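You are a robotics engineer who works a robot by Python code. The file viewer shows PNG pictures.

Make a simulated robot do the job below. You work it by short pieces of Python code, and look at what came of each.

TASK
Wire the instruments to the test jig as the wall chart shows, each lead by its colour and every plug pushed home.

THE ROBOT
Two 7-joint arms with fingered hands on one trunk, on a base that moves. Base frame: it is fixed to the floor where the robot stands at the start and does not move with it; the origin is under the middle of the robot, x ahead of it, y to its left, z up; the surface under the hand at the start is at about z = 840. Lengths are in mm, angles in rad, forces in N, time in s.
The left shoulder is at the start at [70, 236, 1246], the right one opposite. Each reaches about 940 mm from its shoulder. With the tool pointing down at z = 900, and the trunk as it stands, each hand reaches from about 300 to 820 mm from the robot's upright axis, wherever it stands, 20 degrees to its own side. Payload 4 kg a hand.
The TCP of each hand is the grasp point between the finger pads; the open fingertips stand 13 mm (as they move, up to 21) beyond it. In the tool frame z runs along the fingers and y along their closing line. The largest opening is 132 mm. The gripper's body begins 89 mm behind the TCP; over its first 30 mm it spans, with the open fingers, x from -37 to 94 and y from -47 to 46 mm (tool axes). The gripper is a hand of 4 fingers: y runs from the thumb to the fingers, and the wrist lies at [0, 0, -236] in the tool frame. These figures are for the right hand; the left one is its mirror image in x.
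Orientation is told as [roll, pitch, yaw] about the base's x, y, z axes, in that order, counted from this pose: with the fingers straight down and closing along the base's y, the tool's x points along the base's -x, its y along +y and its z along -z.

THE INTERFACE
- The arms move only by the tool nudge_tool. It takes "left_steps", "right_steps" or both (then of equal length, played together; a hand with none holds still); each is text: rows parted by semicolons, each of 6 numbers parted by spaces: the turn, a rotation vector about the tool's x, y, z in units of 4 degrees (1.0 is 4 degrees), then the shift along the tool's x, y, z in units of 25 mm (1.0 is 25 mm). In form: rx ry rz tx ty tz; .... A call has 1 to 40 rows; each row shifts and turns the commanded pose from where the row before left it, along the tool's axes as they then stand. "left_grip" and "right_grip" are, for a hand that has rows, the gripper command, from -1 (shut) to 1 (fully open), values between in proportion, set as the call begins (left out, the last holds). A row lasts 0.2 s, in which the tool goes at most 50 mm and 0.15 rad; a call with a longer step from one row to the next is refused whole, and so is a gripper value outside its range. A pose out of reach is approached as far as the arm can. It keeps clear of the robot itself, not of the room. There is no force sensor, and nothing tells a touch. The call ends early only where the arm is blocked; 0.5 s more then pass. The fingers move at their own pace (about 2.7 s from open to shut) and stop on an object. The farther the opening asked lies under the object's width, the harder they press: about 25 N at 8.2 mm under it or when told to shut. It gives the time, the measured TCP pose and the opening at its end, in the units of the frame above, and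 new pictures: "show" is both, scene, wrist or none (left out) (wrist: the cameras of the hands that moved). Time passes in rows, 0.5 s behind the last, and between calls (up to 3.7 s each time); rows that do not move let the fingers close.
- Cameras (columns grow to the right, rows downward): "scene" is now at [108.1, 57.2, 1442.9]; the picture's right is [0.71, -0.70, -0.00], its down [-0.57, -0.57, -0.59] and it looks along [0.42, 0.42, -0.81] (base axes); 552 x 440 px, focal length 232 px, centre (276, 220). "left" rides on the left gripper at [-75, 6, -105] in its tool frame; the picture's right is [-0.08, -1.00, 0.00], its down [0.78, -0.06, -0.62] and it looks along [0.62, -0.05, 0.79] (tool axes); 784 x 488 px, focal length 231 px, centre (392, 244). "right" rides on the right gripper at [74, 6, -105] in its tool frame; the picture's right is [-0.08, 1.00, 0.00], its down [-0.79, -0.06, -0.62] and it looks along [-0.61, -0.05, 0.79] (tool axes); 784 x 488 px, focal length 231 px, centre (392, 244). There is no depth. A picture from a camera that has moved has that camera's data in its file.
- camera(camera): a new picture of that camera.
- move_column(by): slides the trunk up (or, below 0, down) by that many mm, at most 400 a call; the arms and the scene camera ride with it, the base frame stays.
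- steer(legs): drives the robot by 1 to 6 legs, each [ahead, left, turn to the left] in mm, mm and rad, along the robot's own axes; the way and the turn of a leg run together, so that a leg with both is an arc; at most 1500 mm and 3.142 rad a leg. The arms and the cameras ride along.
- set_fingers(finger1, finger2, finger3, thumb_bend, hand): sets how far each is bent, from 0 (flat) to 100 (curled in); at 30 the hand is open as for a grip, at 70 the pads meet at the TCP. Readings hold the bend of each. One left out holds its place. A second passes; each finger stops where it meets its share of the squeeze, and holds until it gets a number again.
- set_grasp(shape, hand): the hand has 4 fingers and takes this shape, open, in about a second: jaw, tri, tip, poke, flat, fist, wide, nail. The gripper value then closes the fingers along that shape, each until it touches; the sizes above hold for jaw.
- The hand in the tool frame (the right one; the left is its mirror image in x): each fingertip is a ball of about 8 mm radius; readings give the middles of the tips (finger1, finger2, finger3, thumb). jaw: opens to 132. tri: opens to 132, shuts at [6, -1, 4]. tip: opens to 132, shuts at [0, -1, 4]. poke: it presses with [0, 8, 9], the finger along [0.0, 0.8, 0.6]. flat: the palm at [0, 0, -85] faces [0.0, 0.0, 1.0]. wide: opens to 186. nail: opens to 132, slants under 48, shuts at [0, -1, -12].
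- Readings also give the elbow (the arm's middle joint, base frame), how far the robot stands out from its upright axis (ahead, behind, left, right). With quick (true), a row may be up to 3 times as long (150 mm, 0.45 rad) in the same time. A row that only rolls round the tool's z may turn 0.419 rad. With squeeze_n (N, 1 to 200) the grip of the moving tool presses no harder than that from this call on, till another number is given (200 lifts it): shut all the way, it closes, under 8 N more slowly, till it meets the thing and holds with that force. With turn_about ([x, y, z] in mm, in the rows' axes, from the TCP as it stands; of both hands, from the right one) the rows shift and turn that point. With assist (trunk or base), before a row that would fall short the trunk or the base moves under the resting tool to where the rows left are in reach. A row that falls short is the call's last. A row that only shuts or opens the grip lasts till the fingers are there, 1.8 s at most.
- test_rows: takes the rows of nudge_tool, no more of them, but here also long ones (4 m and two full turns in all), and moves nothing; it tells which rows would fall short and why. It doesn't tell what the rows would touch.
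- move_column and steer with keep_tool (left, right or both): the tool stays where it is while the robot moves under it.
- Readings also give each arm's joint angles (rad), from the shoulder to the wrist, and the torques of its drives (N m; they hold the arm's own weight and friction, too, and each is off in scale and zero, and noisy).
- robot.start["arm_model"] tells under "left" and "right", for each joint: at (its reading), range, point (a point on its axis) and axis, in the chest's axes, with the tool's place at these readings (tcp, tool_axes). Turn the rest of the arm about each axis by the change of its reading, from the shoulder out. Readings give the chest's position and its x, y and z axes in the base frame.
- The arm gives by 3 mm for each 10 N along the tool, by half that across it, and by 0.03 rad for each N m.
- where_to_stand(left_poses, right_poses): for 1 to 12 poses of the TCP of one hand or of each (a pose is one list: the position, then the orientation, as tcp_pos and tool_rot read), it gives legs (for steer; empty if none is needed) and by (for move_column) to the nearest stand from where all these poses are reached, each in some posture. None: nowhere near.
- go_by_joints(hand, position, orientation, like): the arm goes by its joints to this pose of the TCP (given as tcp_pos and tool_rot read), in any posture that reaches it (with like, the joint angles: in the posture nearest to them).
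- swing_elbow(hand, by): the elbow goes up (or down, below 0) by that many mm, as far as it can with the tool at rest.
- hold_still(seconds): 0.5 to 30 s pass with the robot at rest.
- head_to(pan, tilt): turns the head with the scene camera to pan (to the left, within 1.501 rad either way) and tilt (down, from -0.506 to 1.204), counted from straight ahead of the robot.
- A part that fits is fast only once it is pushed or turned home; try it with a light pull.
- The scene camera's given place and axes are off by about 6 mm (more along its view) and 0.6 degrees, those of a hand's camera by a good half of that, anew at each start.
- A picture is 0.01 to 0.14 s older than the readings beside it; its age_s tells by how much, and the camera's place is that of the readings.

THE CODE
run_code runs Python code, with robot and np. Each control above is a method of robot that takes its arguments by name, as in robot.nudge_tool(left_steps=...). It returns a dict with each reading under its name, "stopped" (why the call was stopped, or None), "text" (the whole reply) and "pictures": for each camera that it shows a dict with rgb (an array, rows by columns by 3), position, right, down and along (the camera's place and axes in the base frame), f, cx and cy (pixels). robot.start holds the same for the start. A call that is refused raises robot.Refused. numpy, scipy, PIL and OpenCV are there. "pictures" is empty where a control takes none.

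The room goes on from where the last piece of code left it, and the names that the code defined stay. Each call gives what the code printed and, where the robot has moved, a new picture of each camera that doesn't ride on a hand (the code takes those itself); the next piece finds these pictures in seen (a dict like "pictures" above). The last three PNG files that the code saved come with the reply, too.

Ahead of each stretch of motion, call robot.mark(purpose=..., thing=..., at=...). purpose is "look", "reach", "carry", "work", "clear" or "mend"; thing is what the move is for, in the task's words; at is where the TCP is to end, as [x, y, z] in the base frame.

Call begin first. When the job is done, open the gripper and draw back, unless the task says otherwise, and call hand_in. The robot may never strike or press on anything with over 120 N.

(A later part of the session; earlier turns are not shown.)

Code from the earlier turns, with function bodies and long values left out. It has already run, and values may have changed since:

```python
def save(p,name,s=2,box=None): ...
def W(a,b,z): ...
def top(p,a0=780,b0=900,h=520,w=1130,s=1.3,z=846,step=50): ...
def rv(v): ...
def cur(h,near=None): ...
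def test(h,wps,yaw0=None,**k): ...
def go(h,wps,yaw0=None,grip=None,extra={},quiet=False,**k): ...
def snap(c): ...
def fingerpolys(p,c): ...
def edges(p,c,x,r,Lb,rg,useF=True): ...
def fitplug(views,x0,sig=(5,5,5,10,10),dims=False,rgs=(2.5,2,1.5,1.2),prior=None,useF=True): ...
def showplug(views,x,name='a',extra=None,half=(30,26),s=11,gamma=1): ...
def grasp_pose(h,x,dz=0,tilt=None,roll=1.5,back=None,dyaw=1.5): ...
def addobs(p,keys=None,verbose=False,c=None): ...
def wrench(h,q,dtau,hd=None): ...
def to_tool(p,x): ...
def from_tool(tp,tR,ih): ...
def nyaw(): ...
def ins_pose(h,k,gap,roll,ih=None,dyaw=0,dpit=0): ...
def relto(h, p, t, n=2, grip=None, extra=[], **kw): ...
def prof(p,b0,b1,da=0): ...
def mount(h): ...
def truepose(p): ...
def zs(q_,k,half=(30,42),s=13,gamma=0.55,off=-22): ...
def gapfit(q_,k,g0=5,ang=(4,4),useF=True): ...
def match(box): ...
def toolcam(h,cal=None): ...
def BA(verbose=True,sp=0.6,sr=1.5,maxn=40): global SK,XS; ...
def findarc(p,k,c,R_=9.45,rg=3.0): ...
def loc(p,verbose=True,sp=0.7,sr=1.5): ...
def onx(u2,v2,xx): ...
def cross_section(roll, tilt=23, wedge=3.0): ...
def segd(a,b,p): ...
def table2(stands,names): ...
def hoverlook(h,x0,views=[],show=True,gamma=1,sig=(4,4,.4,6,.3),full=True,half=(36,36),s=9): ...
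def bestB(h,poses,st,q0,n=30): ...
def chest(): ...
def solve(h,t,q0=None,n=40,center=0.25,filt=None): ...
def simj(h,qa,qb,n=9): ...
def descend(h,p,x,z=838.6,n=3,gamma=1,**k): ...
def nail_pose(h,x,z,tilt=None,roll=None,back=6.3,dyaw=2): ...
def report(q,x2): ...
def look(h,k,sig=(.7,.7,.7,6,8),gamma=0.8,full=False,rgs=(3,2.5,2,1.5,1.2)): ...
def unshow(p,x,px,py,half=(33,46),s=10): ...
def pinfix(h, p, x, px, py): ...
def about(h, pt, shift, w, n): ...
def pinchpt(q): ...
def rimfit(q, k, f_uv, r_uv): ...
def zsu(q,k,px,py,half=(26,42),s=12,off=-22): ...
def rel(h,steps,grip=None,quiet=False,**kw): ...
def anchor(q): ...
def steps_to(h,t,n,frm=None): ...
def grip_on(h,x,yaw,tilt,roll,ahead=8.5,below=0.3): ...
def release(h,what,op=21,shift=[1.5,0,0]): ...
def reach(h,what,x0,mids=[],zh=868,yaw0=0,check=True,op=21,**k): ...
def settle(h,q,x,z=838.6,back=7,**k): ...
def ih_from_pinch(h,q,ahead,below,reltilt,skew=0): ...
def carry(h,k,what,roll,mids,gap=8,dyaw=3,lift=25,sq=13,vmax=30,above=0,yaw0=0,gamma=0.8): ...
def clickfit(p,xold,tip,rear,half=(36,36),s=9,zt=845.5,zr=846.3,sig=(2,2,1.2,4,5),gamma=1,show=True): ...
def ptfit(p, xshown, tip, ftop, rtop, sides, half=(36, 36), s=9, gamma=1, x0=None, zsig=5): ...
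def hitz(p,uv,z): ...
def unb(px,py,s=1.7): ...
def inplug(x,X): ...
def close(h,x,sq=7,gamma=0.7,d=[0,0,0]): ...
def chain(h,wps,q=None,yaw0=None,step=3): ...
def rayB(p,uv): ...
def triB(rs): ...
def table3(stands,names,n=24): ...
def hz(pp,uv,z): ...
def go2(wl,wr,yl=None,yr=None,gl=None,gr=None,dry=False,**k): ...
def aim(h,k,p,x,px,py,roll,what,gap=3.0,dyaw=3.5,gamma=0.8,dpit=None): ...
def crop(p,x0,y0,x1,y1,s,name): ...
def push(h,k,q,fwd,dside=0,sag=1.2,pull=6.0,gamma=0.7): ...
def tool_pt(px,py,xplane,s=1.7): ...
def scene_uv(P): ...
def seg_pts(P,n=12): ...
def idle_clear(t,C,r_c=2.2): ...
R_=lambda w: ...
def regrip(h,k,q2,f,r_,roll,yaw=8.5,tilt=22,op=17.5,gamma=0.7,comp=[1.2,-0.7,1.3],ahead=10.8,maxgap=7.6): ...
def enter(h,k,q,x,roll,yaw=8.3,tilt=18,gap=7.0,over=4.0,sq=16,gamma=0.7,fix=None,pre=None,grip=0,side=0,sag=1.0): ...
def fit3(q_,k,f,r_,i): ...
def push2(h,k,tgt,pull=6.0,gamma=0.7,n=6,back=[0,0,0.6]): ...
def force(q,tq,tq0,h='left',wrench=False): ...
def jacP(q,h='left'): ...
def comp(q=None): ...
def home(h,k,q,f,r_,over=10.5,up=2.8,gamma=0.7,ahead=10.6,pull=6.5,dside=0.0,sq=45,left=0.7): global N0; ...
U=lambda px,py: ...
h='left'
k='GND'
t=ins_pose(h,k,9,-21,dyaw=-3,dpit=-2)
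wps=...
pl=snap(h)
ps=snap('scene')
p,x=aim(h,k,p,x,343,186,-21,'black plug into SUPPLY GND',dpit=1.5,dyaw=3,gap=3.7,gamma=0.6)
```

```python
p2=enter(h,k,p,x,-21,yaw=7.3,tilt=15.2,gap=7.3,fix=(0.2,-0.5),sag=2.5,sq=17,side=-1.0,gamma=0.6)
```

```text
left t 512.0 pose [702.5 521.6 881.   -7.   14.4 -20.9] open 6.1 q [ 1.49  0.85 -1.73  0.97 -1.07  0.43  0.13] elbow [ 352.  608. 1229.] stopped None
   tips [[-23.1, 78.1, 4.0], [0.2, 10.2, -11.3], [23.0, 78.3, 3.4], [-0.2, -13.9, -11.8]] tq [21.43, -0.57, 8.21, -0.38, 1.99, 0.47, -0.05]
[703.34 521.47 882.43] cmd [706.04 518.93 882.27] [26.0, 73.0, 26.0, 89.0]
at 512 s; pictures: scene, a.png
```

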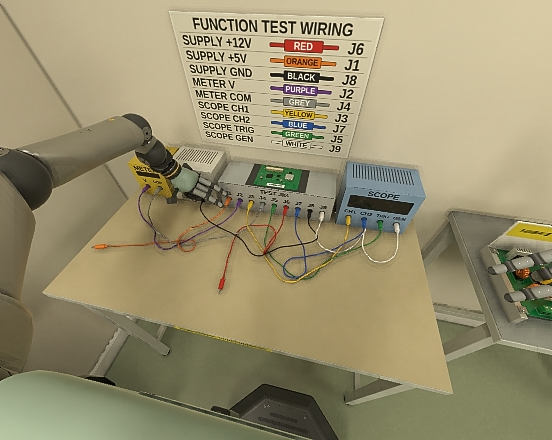

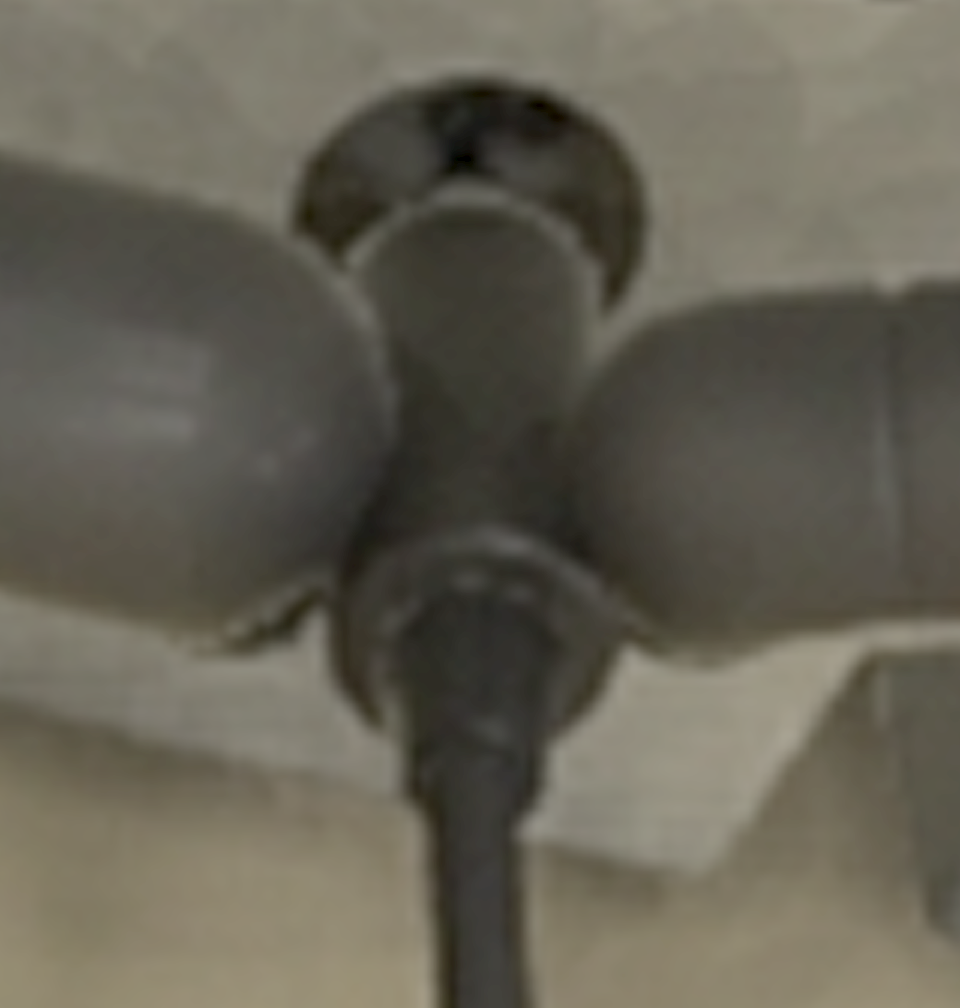

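```python
p4=regrip(h,k,p2,(473,198),(485,542),-21,gamma=0.6)
```

```text
gap 7.1 yaw -2.5 pitch -3.8 res [ 0.01 -0.   -0.    0.  ]
true [703.34 521.47 882.43] plug [707.68 523.39 886.15  -2.53  -3.8 ] ahead of pinch 7.1 side 0.8 below 6.6 skew -5.6 rel tilt 16.3
left t 513.9 pose [699.9 520.1 877.9  -8.9  21.3 -21. ] open 17.5 q [ 1.42  0.98 -1.66  1.17 -0.93  0.32  0.18] elbow [ 320.  639. 1220.] stopped None
   tips [[-22.7, 101.0, -11.3], [-0.2, 17.5, -11.1], [22.6, 102.2, -11.9], [0.0, -19.2, -11.7]] tq [17.06, 1.24, 6.88, -0.26, 0.68, 0.51, -0.05]
true [700.39 519.6  876.68] miss [ 0.22 -1.85 -1.3 ]
at 514 s; pictures: scene, a.png
```

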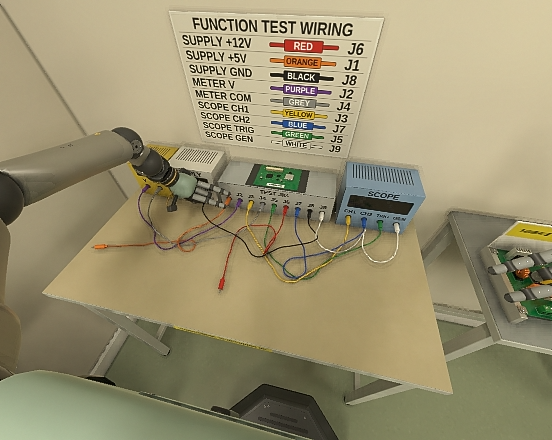

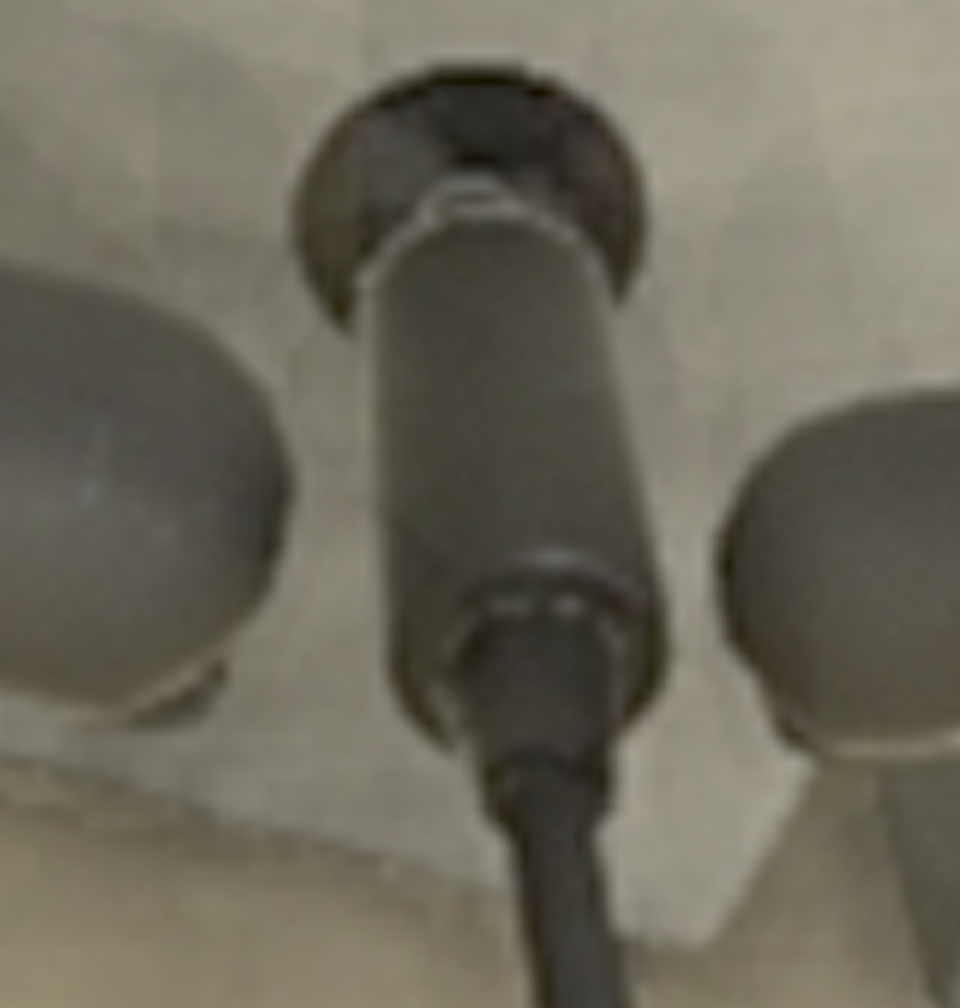

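```python
p6,p8=home(h,k,p4,(482,218),(535,560),ahead=10.8,dside=-1.0,over=12,pull=5.5,gamma=0.6)
```

```text
gap 9.6 yaw 1.4 pitch 2.2 res [-0.1   0.01  0.01 -0.  ]
true [700.39 519.6  876.68] plug [705.07 521.94 883.91   1.39   2.25] ahead of pinch 8.1 side 1.1 below 3.6 skew -8.8 rel tilt 15.4
fix [-2.38 -1.83 -2.03]
held at [697.56 517.3  873.9 ] wanted [698.01 517.77 874.65] [19.0, 74.0, 0.0, 91.0]
pushed to [708.64 518.56 873.42] cmd [720.97 516.53 876.7 ] advance 11.1 of 11.4 [19.0, 74.0, 0.0, 92.0] force [22.4  3.  -0.3]
pulled [706.56 518.03 874.  ] force [-3.9 -0.4  2.1]
at 519 s; pictures: scene, a.png
```

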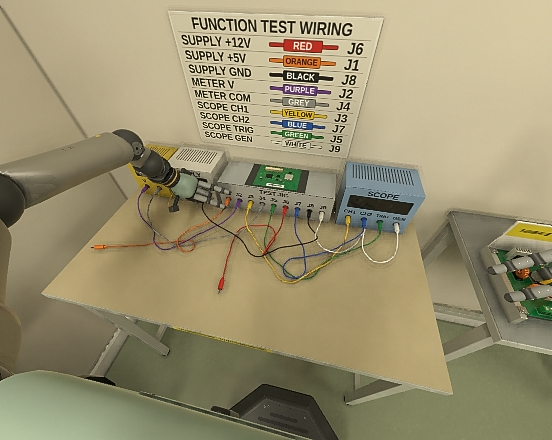

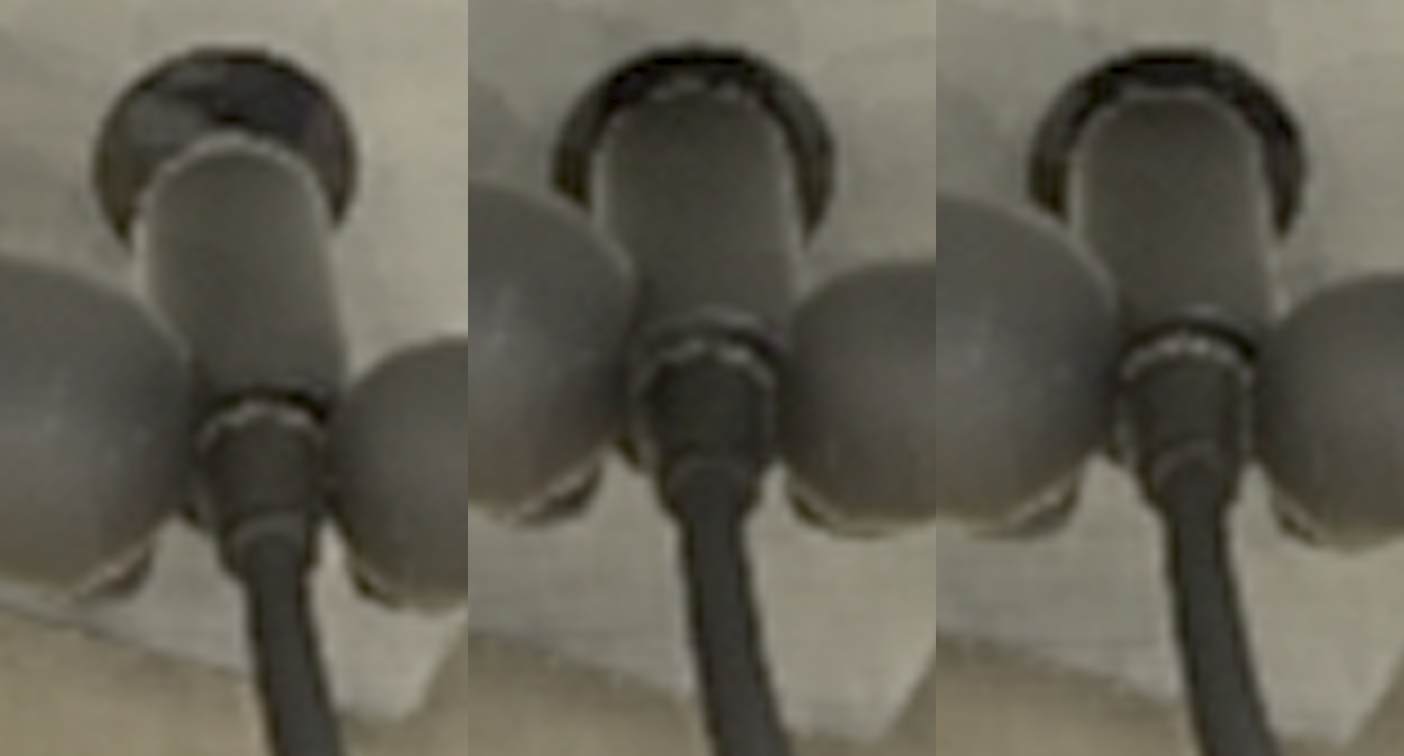

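```python
save(np.hstack([zs(q_,k,(26,42),12,0.5) for q_ in (p6,p8)]),'a',1)
ps=snap('scene');save(top(ps),'b',1)
```

```text
at 519 s; pictures: a.png, b.png
```

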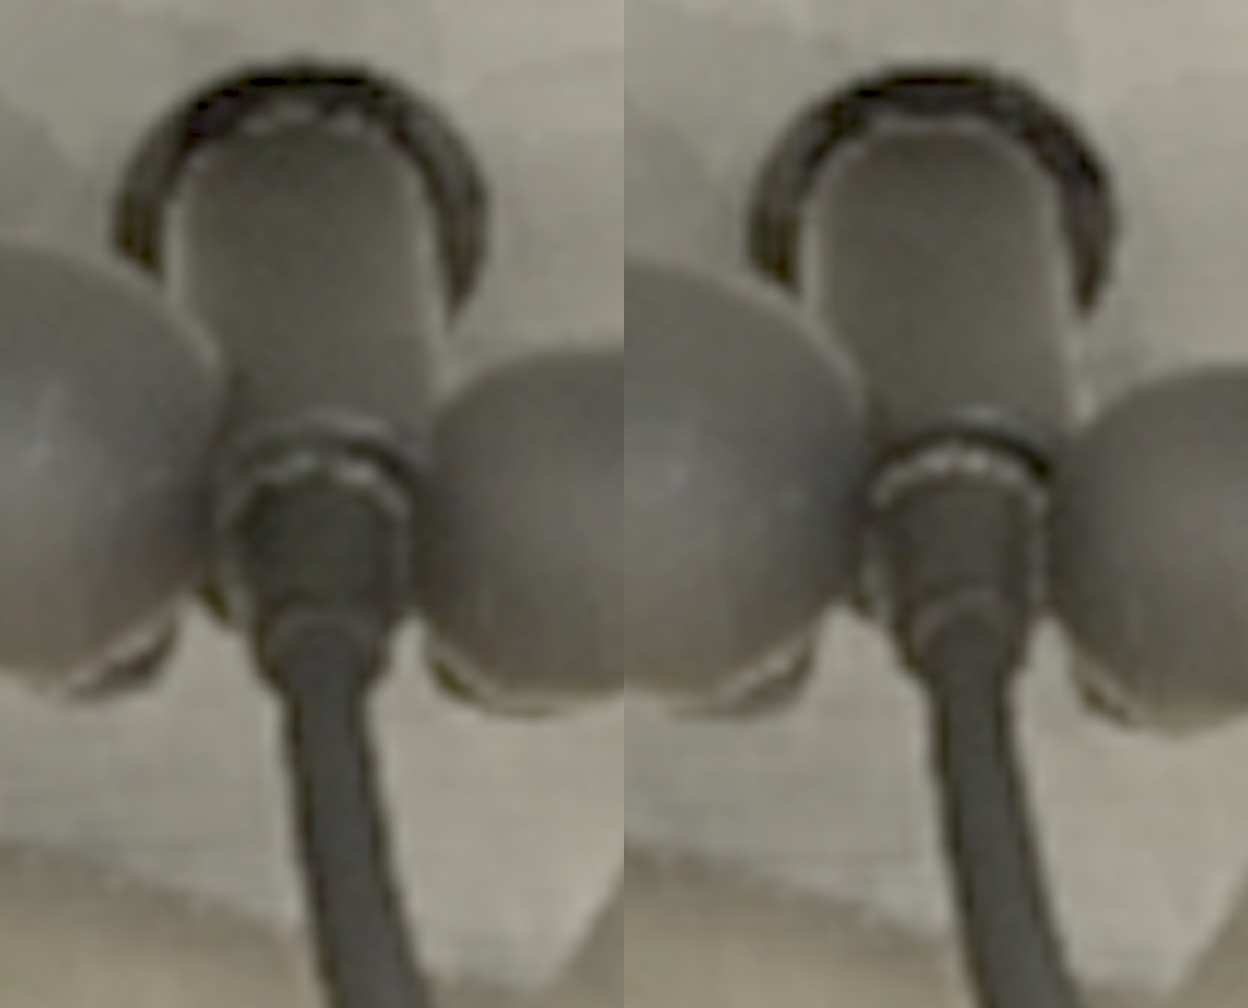

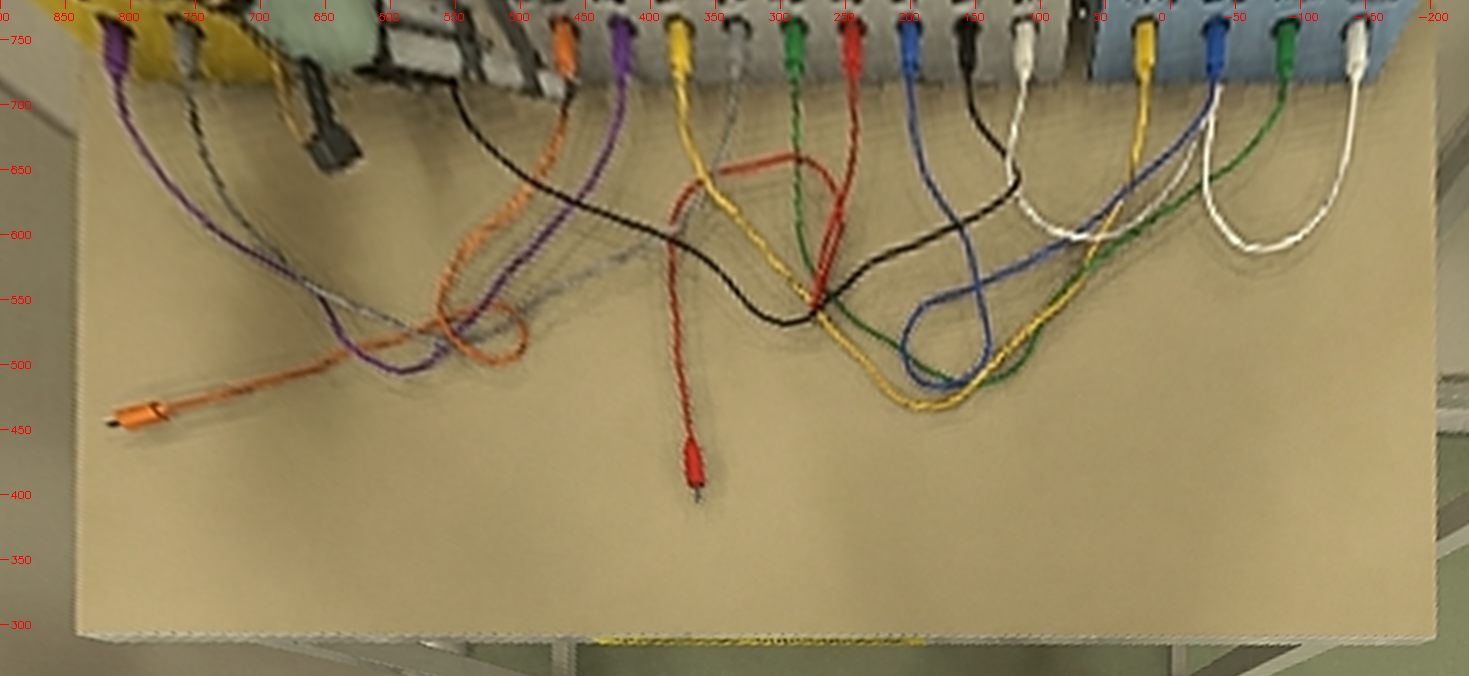

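```python
x0=np.array([468,792,846.3,106,0]);c0=cur(h)
hv=nail_pose(h,x0,876,tilt=18,roll=3.7,dyaw=4);g=nail_pose(h,x0,838.6,tilt=18,roll=3.7,dyaw=5);print(hv,g)
wps=[c0+[-24,0,42,0,-2,1],[570,620,935,35,21,-15],[480,740,905,88,21,-9],hv]
chain(h,wps+[g],step=2)
r=test(h,wps+[g],wmax=0.146)
```

```text
[470.37 789.71 876.   102.    18.    -3.7 ] [470.44 789.7  838.6  101.    18.    -3.7 ]
[693. 518. 895.  -8.  21. -20.] [ 1.47  1.01 -1.68  1.23 -0.94  0.31  0.22] 0.52 [ 313.  643. 1230.]
[652. 545. 921.   3.  20. -19.] [ 1.53  1.2  -1.69  1.5  -0.96  0.15  0.47] 0.51 [ 260.  677. 1246.]
[614. 579. 928.  18.  21. -17.] [ 1.54  1.35 -1.68  1.7  -0.97 -0.03  0.71] 0.5 [ 212.  697. 1249.]
[579. 614. 932.  32.  21. -15.] [ 1.52  1.45 -1.65  1.82 -1.02 -0.18  0.95] 0.44 [ 177.  707. 1250.]
[550. 647. 928.  47.  21. -14.] [ 1.5   1.5  -1.62  1.88 -1.1  -0.3   1.19] 0.37 [ 161.  710. 1250.]
[525. 680. 920.  62.  21. -12.] [ 1.47  1.51 -1.61  1.87 -1.18 -0.38  1.43] 0.28 [ 157.  711. 1250.]
[500. 713. 912.  76.  21. -10.] [ 1.47  1.5  -1.62  1.83 -1.28 -0.43  1.66] 0.19 [ 160.  710. 1249.]
[478. 750. 899.  91.  20.  -8.] [ 1.52  1.47 -1.7   1.71 -1.35 -0.41  1.85] 0.12 [ 172.  708. 1248.]
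[470. 790. 857. 101.  18.  -4.] [ 1.54  1.37 -1.85  1.44 -1.29 -0.28  1.87] 0.18 [ 204.  700. 1244.]
[470. 790. 839. 101.  18.  -4.] [ 1.51  1.35 -1.88  1.42 -1.23 -0.28  1.86] 0.23 [ 208.  698. 1240.]
17 rows
every row is in reach
left fingertips at the last pose, as now bent (base frame): [[270.0, 923.0, 836.0], [196.0, 901.0, 849.0], [264.0, 966.0, 863.0], [175.0, 889.0, 850.0]]
at 519 s; pictures: scene
```

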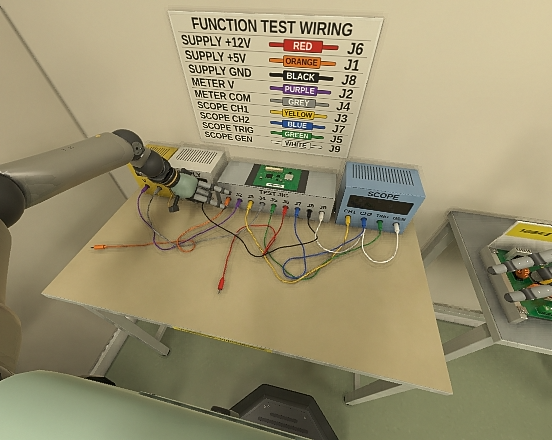

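```python
release(h,'black plug in SUPPLY GND',op=18,shift=[3.5,0,0])
c0=cur(h)
robot.mark(purpose='reach',thing='orange lead, free plug',at=W(*g[:3]).tolist())
go(h,[c0+[-24,0,42,0,-2,1],[570,620,935,35,21,-15],[480,740,905,88,21,-9],hv],grip=19,wmax=0.146)
p,x=hoverlook(h,x0,sig=(6,6,.4,8,.3))
```

```text
left t 523.7 pose [470.8 788.7 875.5 102.1  17.9  -3.6] open 18.9 q [ 1.39  1.39 -1.58  1.45 -1.41 -0.33  1.87] elbow [ 195.  705. 1232.] stopped None
   tips [[-23.3, 102.6, -12.2], [0.5, 15.9, -11.6], [22.9, 100.8, -10.9], [-0.2, -19.5, -13.2]] tq [10.29, 2.28, 6.93, 0.04, 0.04, -0.32, -0.07]
loc [0. 0. 0. 0. 0. 0.] {}
plug [472.54 787.02 847.08 107.62  -0.05] [0.09 0.35 0.31 0.25 0.29] vs guess [ 4.54 -4.98  0.78  1.62 -0.05]
at 524 s; pictures: scene, a.png, b.png
```

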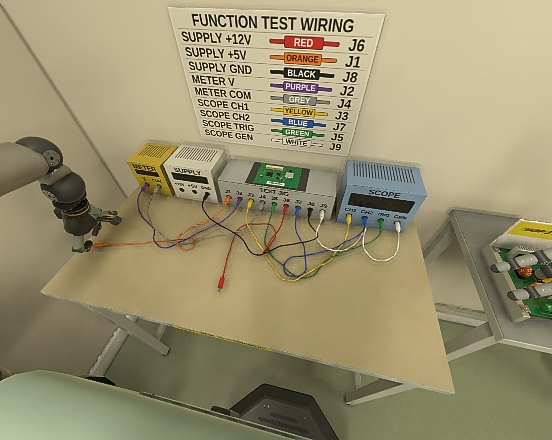

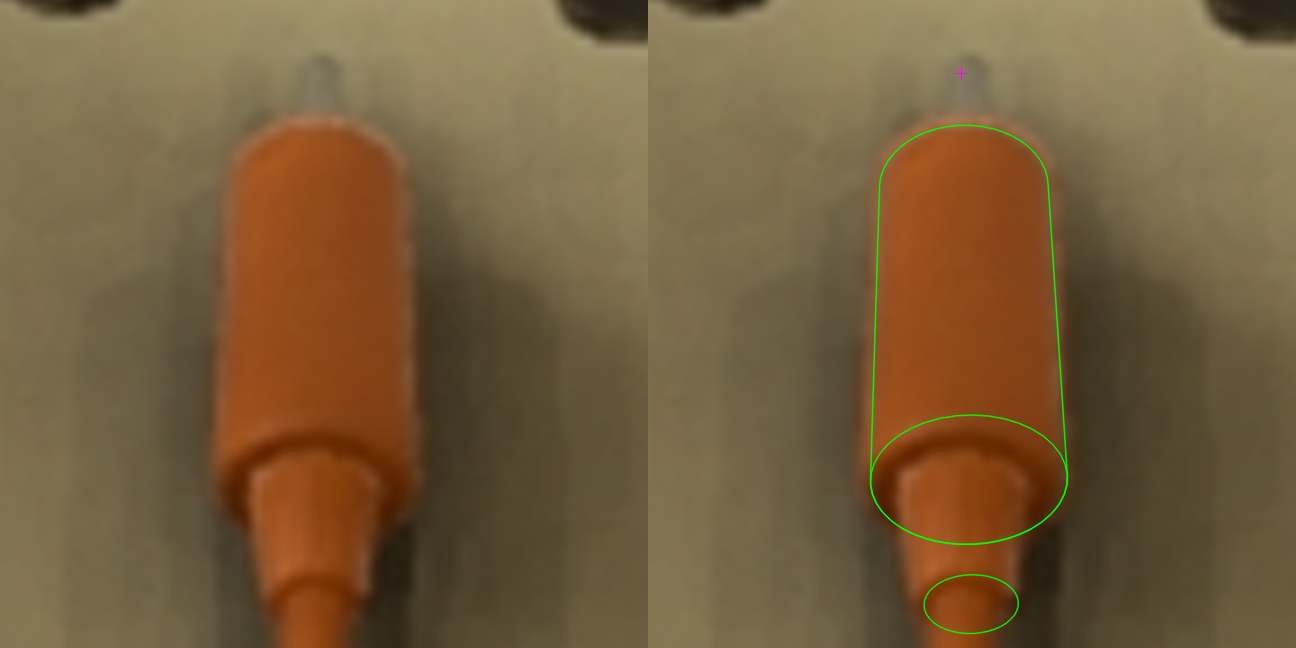

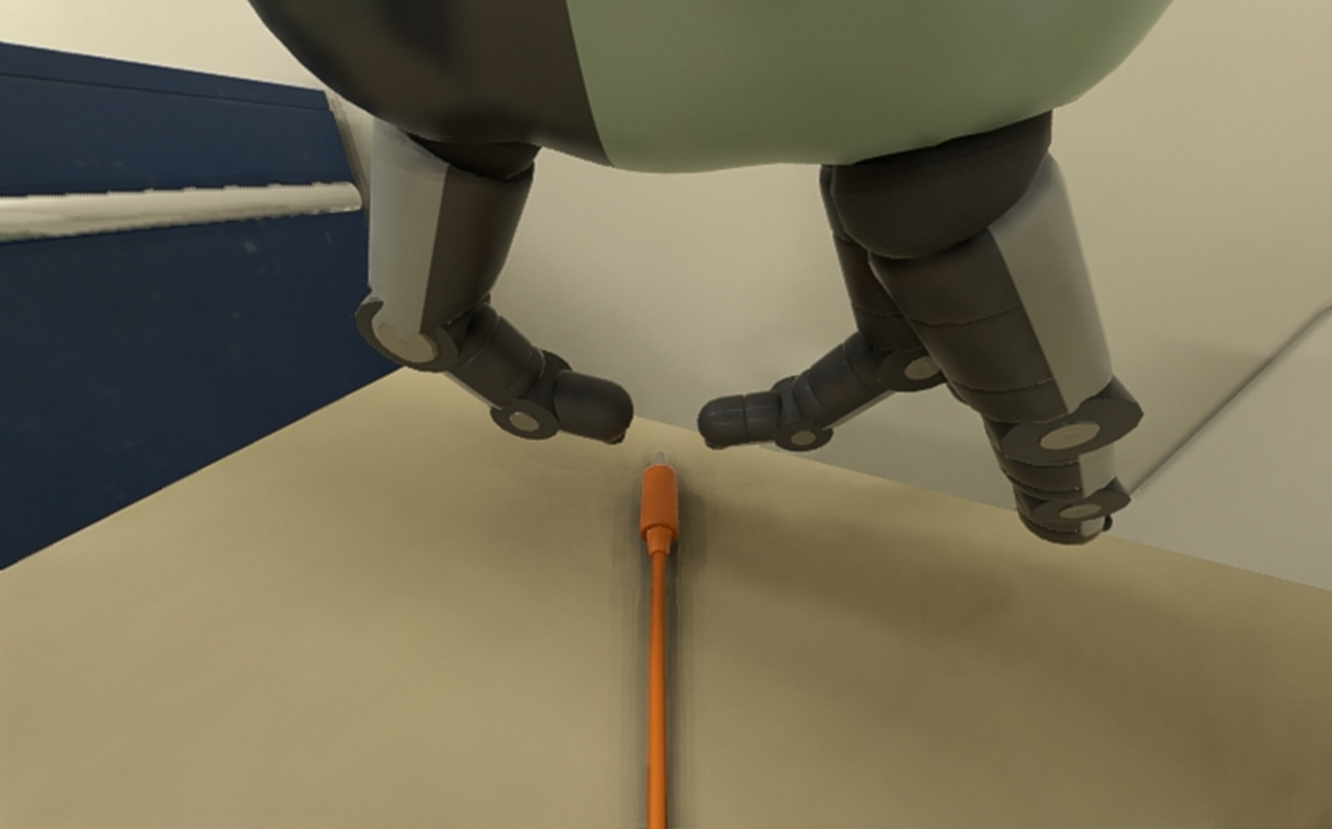

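```python
q_,x2=descend(h,p,x,z=839.0,back=7.3,dyaw=5,tilt=18,roll=3.7)
```

```text
delta [  3.93  -6.15 -35.9 ] [ 0.04 -0.21  0.62]
left t 524.7 pose [474.5 781.5 839.1 102.6  17.9  -3.9] open 18.9 q [ 1.32  1.35 -1.6   1.43 -1.32 -0.34  1.89] elbow [ 205.  701. 1222.] stopped None
   tips [[-23.3, 102.6, -12.2], [0.5, 15.9, -11.6], [22.9, 100.8, -10.9], [-0.2, -19.5, -13.2]] tq [10.97, 3.98, 6.62, 0.05, 0.07, -0.43, 0.0]
true [474.67 783.36 839.79] plug [472.53 784.37 847.65 106.85  -0.15] ahead of pinch 5.1 side 0.1 below 3.9 skew -4.4
at 525 s; pictures: scene, a.png
```

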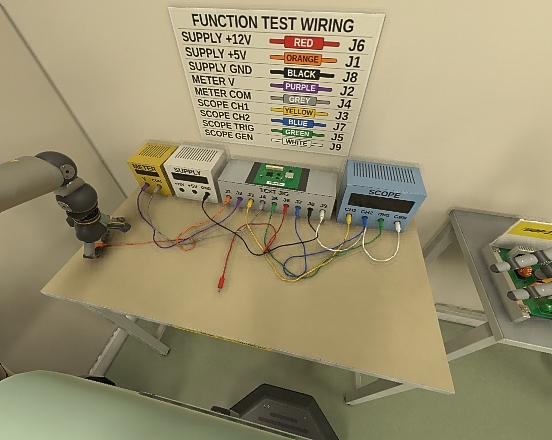

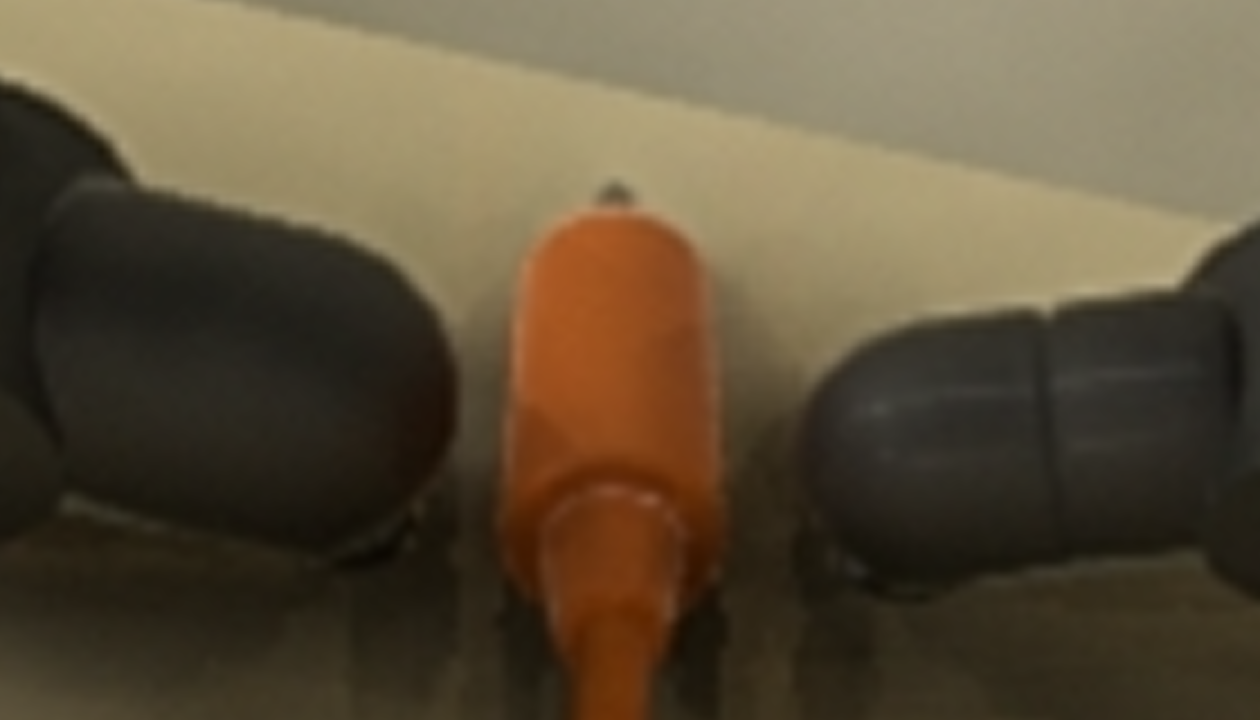

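```python
x2b=np.array([472.3,786.2,846.5,107,0])
q_,x=close(h,x2b,d=[0,0,-0.7],gamma=0.9)
```

```text
left t 526.2 pose [474.9 781.2 839.1 102.6  17.8  -4.1] open 7.2 q [ 1.32  1.36 -1.6   1.44 -1.32 -0.34  1.89] elbow [ 202.  700. 1222.] stopped None
   tips [[-22.8, 97.3, -7.3], [-0.4, 10.4, -11.4], [23.2, 87.9, -0.6], [0.5, -14.6, -12.8]] tq [9.58, 4.0, 6.01, 0.14, -0.29, -0.3, -0.04]
true [475.13 782.86 839.42] plug [472.48 785.24 846.21 104.53   0.95] ahead of pinch 6.5 side -0.0 below 4.7 skew -1.9 rel tilt 16.8
at 526 s; pictures: scene, a.png
```

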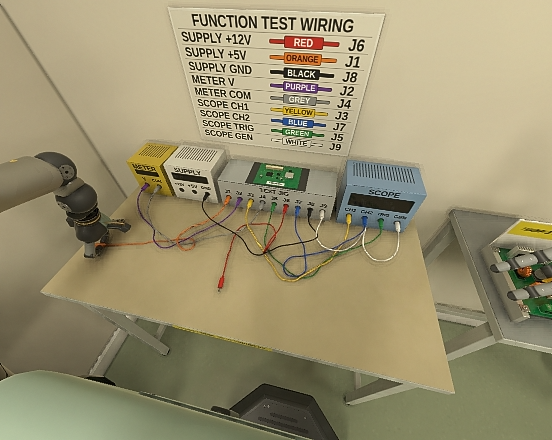

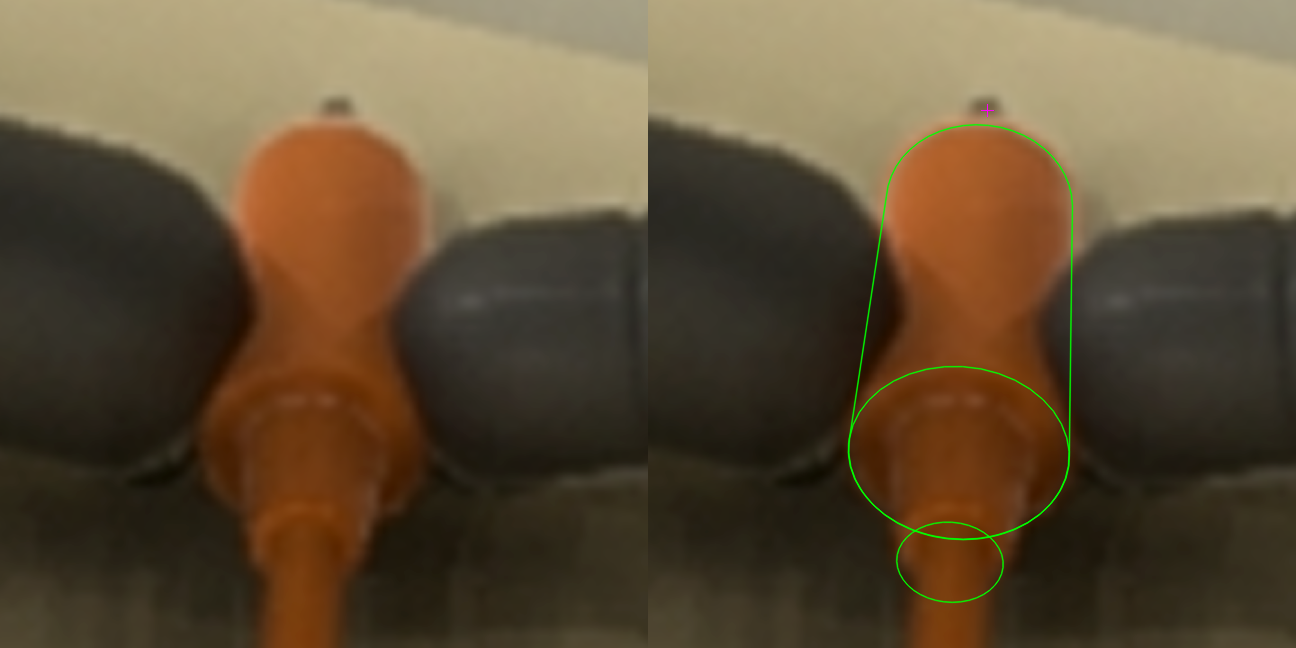

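```python
k='P5';c0=cur(h)
t=ins_pose(h,k,9,-21,dyaw=-3,dpit=-2);print(t)
wps=[c0+[0,0,8,0,0,0],c0+[2,-3,28,-3,1,-1],[505,735,905,76,21,-11],[560,665,935,40,20,-16],[615,595,930,5,18,-20],t+[-30,0,20,0,0,0],t]
chain(h,wps,step=2)
r=test(h,wps,vmax=28,wmax=0.146)
```

```text
[689.97 570.6  879.95  -5.12  15.4  -21.  ]
[477. 779. 863. 100.  19.  -5.] [ 1.44  1.38 -1.69  1.48 -1.34 -0.34  1.88] 0.12 [ 198.  701. 1233.]
[494. 753. 890.  86.  20.  -9.] [ 1.54  1.46 -1.74  1.67 -1.28 -0.39  1.72] 0.19 [ 172.  708. 1242.]
[513. 725. 909.  71.  21. -12.] [ 1.54  1.52 -1.69  1.78 -1.2  -0.38  1.5 ] 0.27 [ 151.  712. 1243.]
[535. 697. 921.  56.  20. -14.] [ 1.5   1.54 -1.62  1.81 -1.11 -0.29  1.25] 0.35 [ 145.  713. 1244.]
[557. 668. 932.  42.  20. -16.] [ 1.48  1.52 -1.57  1.78 -1.06 -0.17  1.  ] 0.41 [ 149.  712. 1244.]
[580. 639. 933.  27.  19. -17.] [ 1.47  1.47 -1.56  1.7  -1.03 -0.02  0.76] 0.43 [ 169.  709. 1242.]
[603. 610. 931.  13.  18. -19.] [ 1.5   1.37 -1.6   1.57 -1.04  0.14  0.51] 0.42 [ 202.  700. 1241.]
[643. 580. 911.  -1.  16. -21.] [ 1.57  1.15 -1.75  1.29 -1.05  0.35  0.25] 0.42 [ 273.  670. 1243.]
[690. 571. 880.  -5.  15. -21.] [ 1.57  0.91 -1.91  0.96 -0.97  0.54  0.16] 0.49 [ 338.  621. 1237.]
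17 rows
every row is in reach
left fingertips at the last pose, as now bent (base frame): [[465.0, 674.0, 913.0], [465.0, 761.0, 892.0], [507.0, 695.0, 916.0], [459.0, 784.0, 885.0]]
at 526 s; pictures: scene
```

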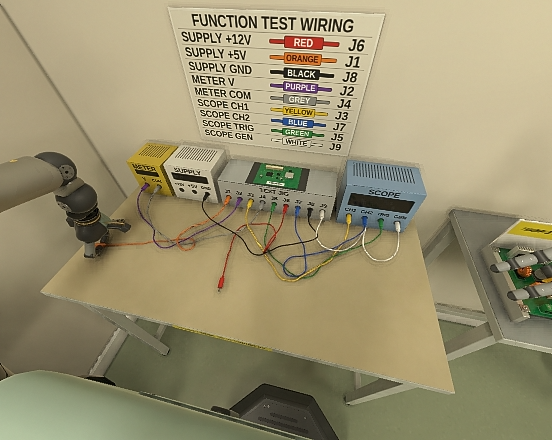

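```python
robot.mark(purpose='carry',thing='orange lead to SUPPLY +5V',at=W(*t[:3]).tolist())
go(h,wps,grip=0,extra=dict(squeeze_n=13),vmax=28,wmax=0.146)
p,x,e=look(h,k,full=True)
```

```text
left t 530.1 pose [692.7 575.9 877.6  -4.8  15.3 -21. ] open 5.5 q [ 1.46  0.91 -1.66  0.9  -1.13  0.43  0.03] elbow [ 338.  623. 1218.] stopped None
   tips [[-23.0, 78.0, 3.9], [0.2, 10.4, -10.1], [22.4, 77.5, 4.2], [0.4, -14.2, -12.9]] tq [18.32, 0.98, 5.98, -0.24, 0.48, 0.4, 0.01]
loc [-0.38 -0.46 -0.67 -0.16  0.1   2.51] {'V*': [0.0, -0.1], 'COM*': [0.4, -0.1], 'P12*': [-0.8, -0.0], 'P5*': [-0.2, 0.0], 'J3*': [0.3, 0.1]}
moved in hand [-0.04 -0.18  0.29 -0.5   2.24] sd [0.46 0.14 0.37 0.32 0.77]
true [692.3  574.25 878.3 ] plug [695.77 577.7  884.36  -3.95   0.22] ahead of pinch 5.9 side -0.1 below 4.2 skew -0.6 rel tilt 14.9
tip - socket [-6.72  3.59 -0.34]
at 530 s; pictures: scene, a.png, b.png
```

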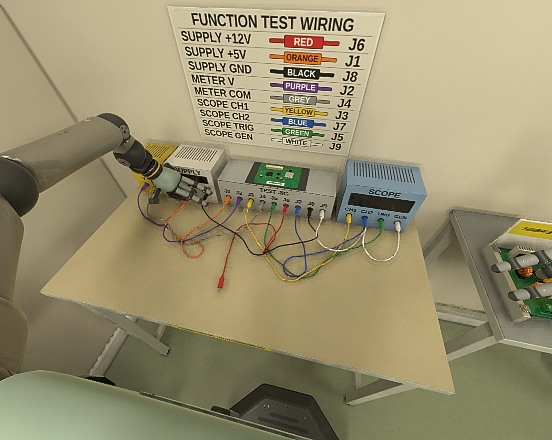

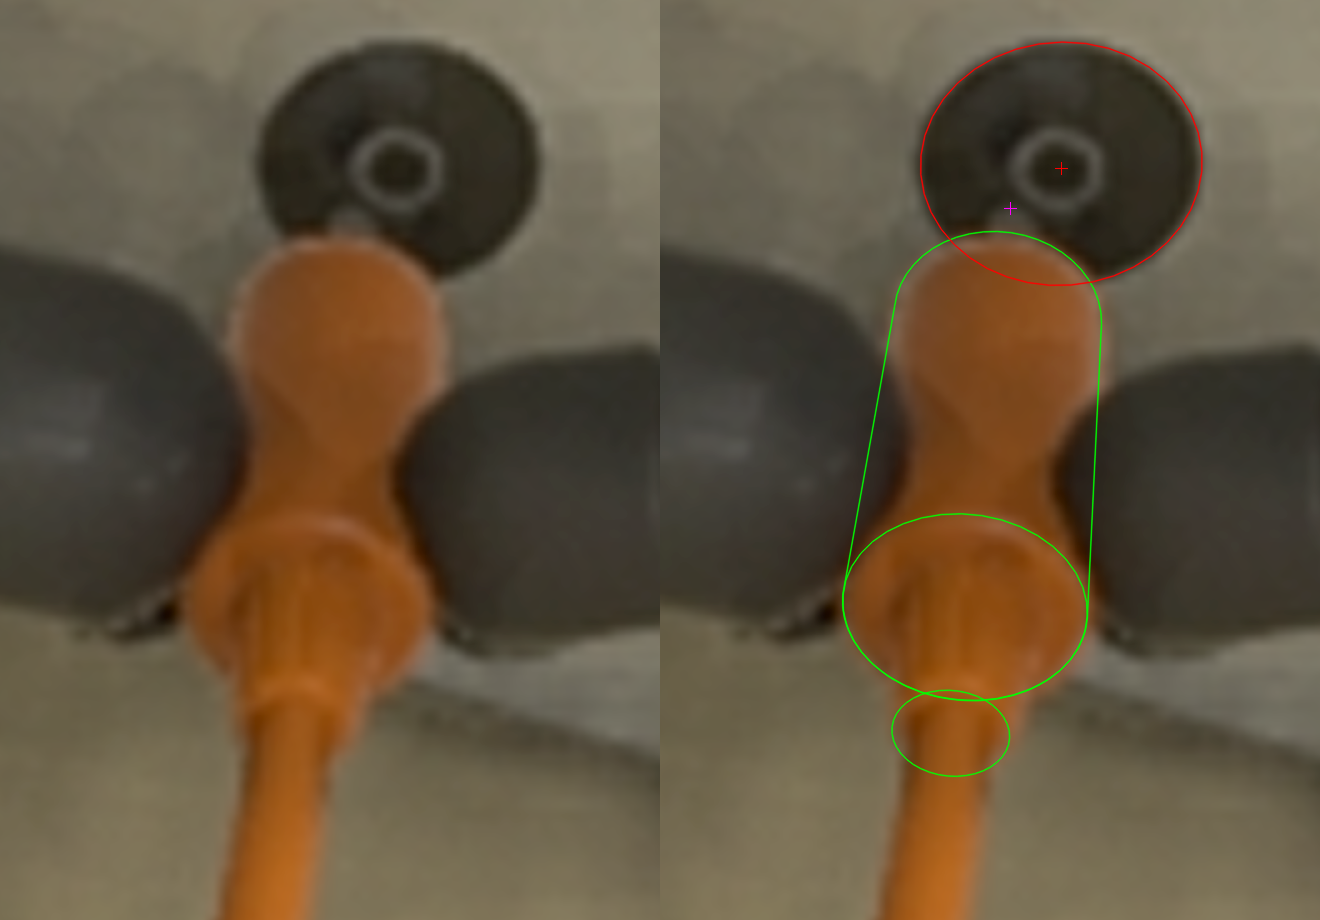

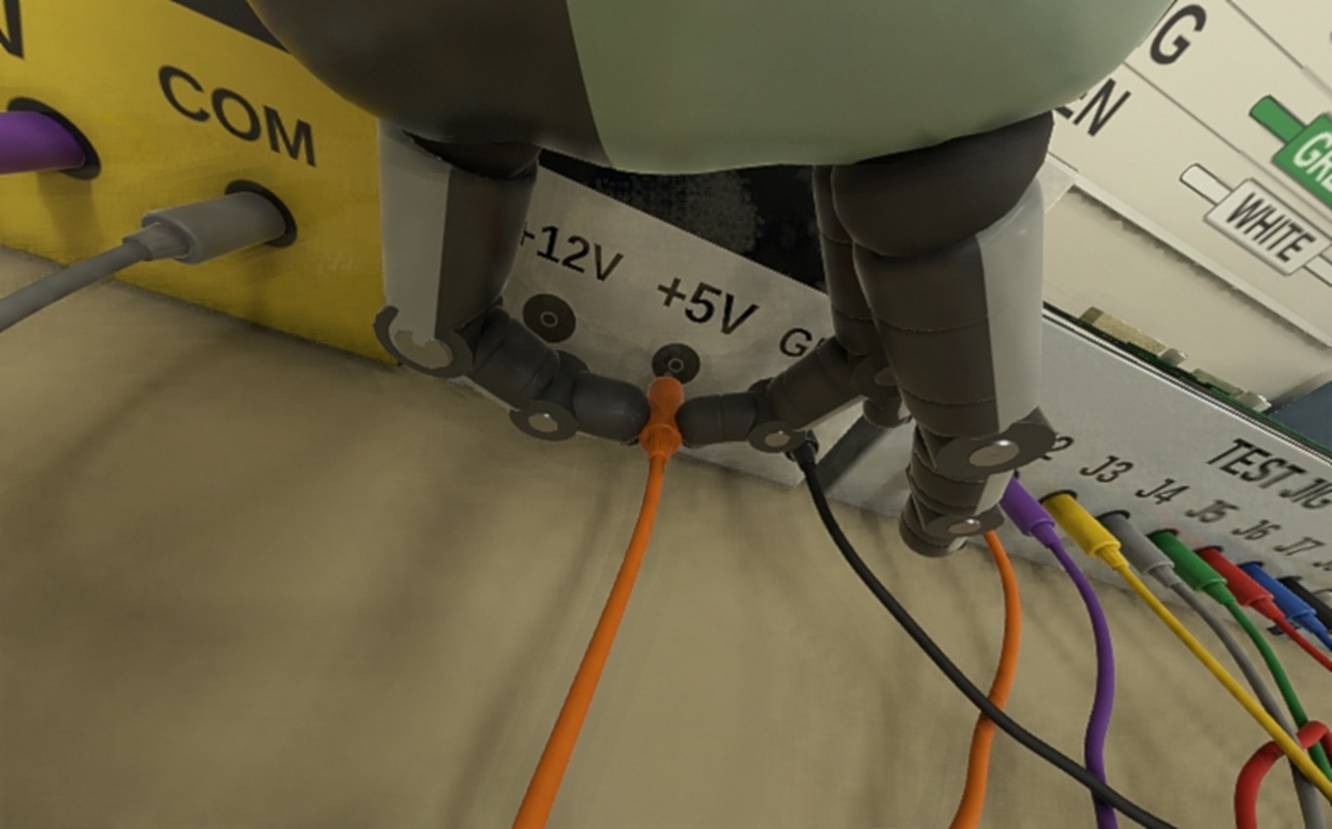

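```python
p,x=aim(h,k,p,x,353,223,-21,'orange plug into SUPPLY +5V',dpit=1.0,dyaw=3,gap=4.2)
```

```text
plug [695.75 577.5  884.05  -4.82  -1.11] tip [721.9  575.29 883.55]
delta [ 2.81 -3.44  0.18] [695.11 570.82 878.48  -4.55  17.64 -21.  ]
left t 530.7 pose [694.8 570.8 877.5  -4.7  17.3 -21. ] open 5.5 q [ 1.43  0.95 -1.62  0.97 -1.08  0.39  0.07] elbow [ 325.  631. 1216.] stopped None
   tips [[-23.0, 78.0, 3.9], [0.2, 10.4, -10.1], [22.4, 77.5, 4.2], [0.4, -14.2, -12.9]] tq [17.83, 1.64, 6.48, 0.1, 0.55, 0.42, 0.03]
tip - socket [-4.06 -0.12 -1.49] [698.42 573.98 882.98  -3.94   0.72]
at 531 s; pictures: scene, a.png
```

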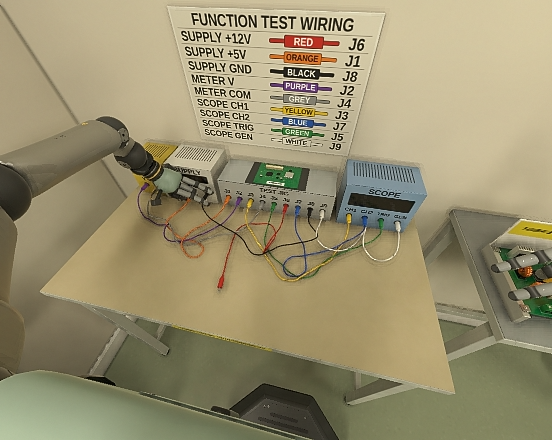

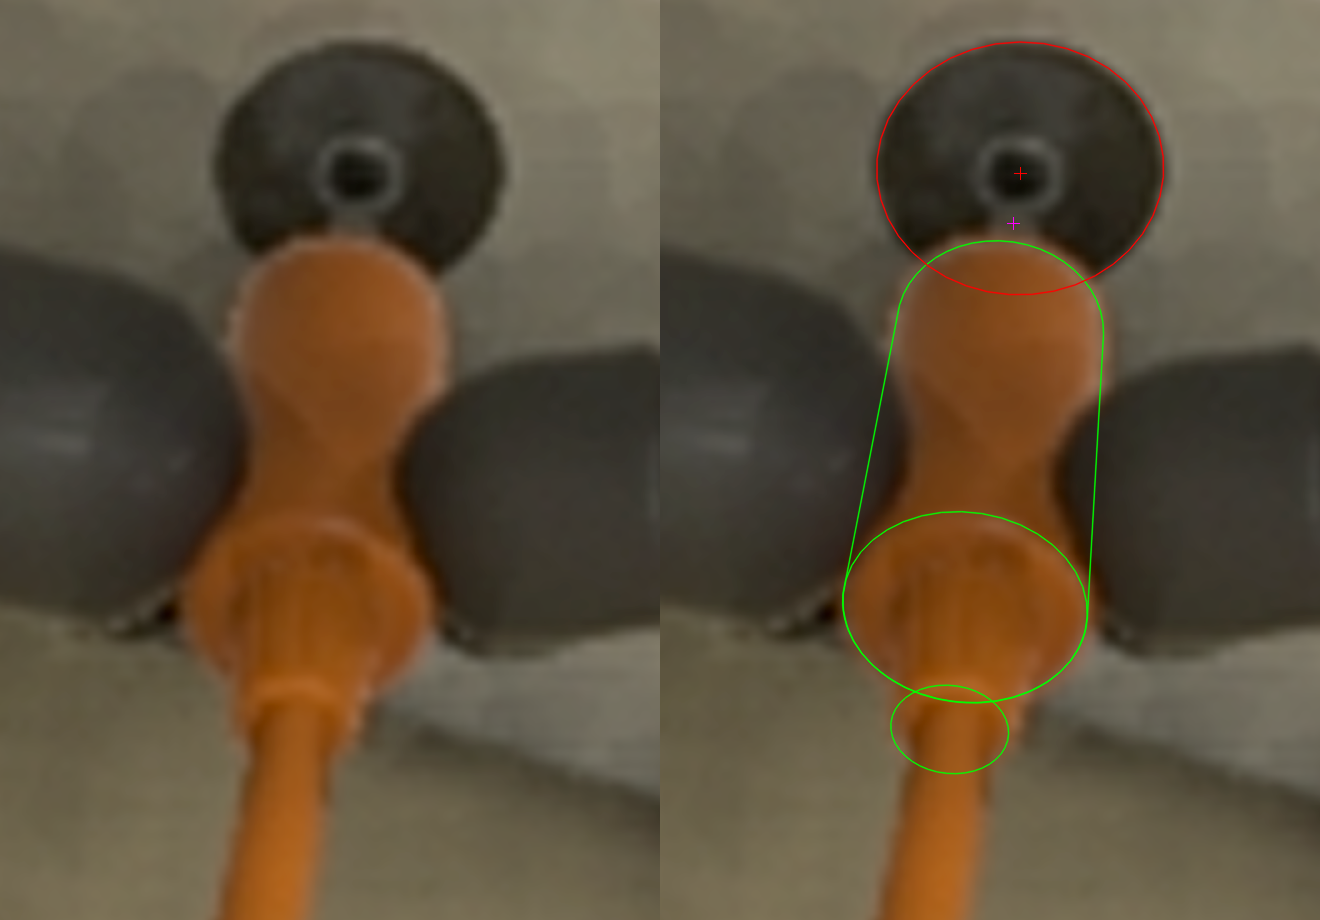

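```python
p2=enter(h,k,p,x,-21,yaw=7.3,tilt=19,gap=7.6,fix=(-0.1,2.0),sag=2.0,sq=17,side=-1.6)
```

```text
left t 532.1 pose [704.2 569.9 880.1  -7.   18.7 -21.1] open 5.4 q [ 1.44  0.91 -1.64  0.9  -1.08  0.42  0.01] elbow [ 337.  621. 1215.] stopped None
   tips [[-22.3, 76.8, 4.0], [0.4, 9.9, -11.6], [22.4, 77.5, 4.2], [0.4, -14.2, -12.9]] tq [21.69, -1.33, 8.15, 0.43, 1.79, 1.18, -0.07]
[704.72 570.32 880.45] cmd [708.6  567.26 881.11] [27.0, 74.0, 26.0, 89.0]
at 532 s; pictures: scene, a.png
```

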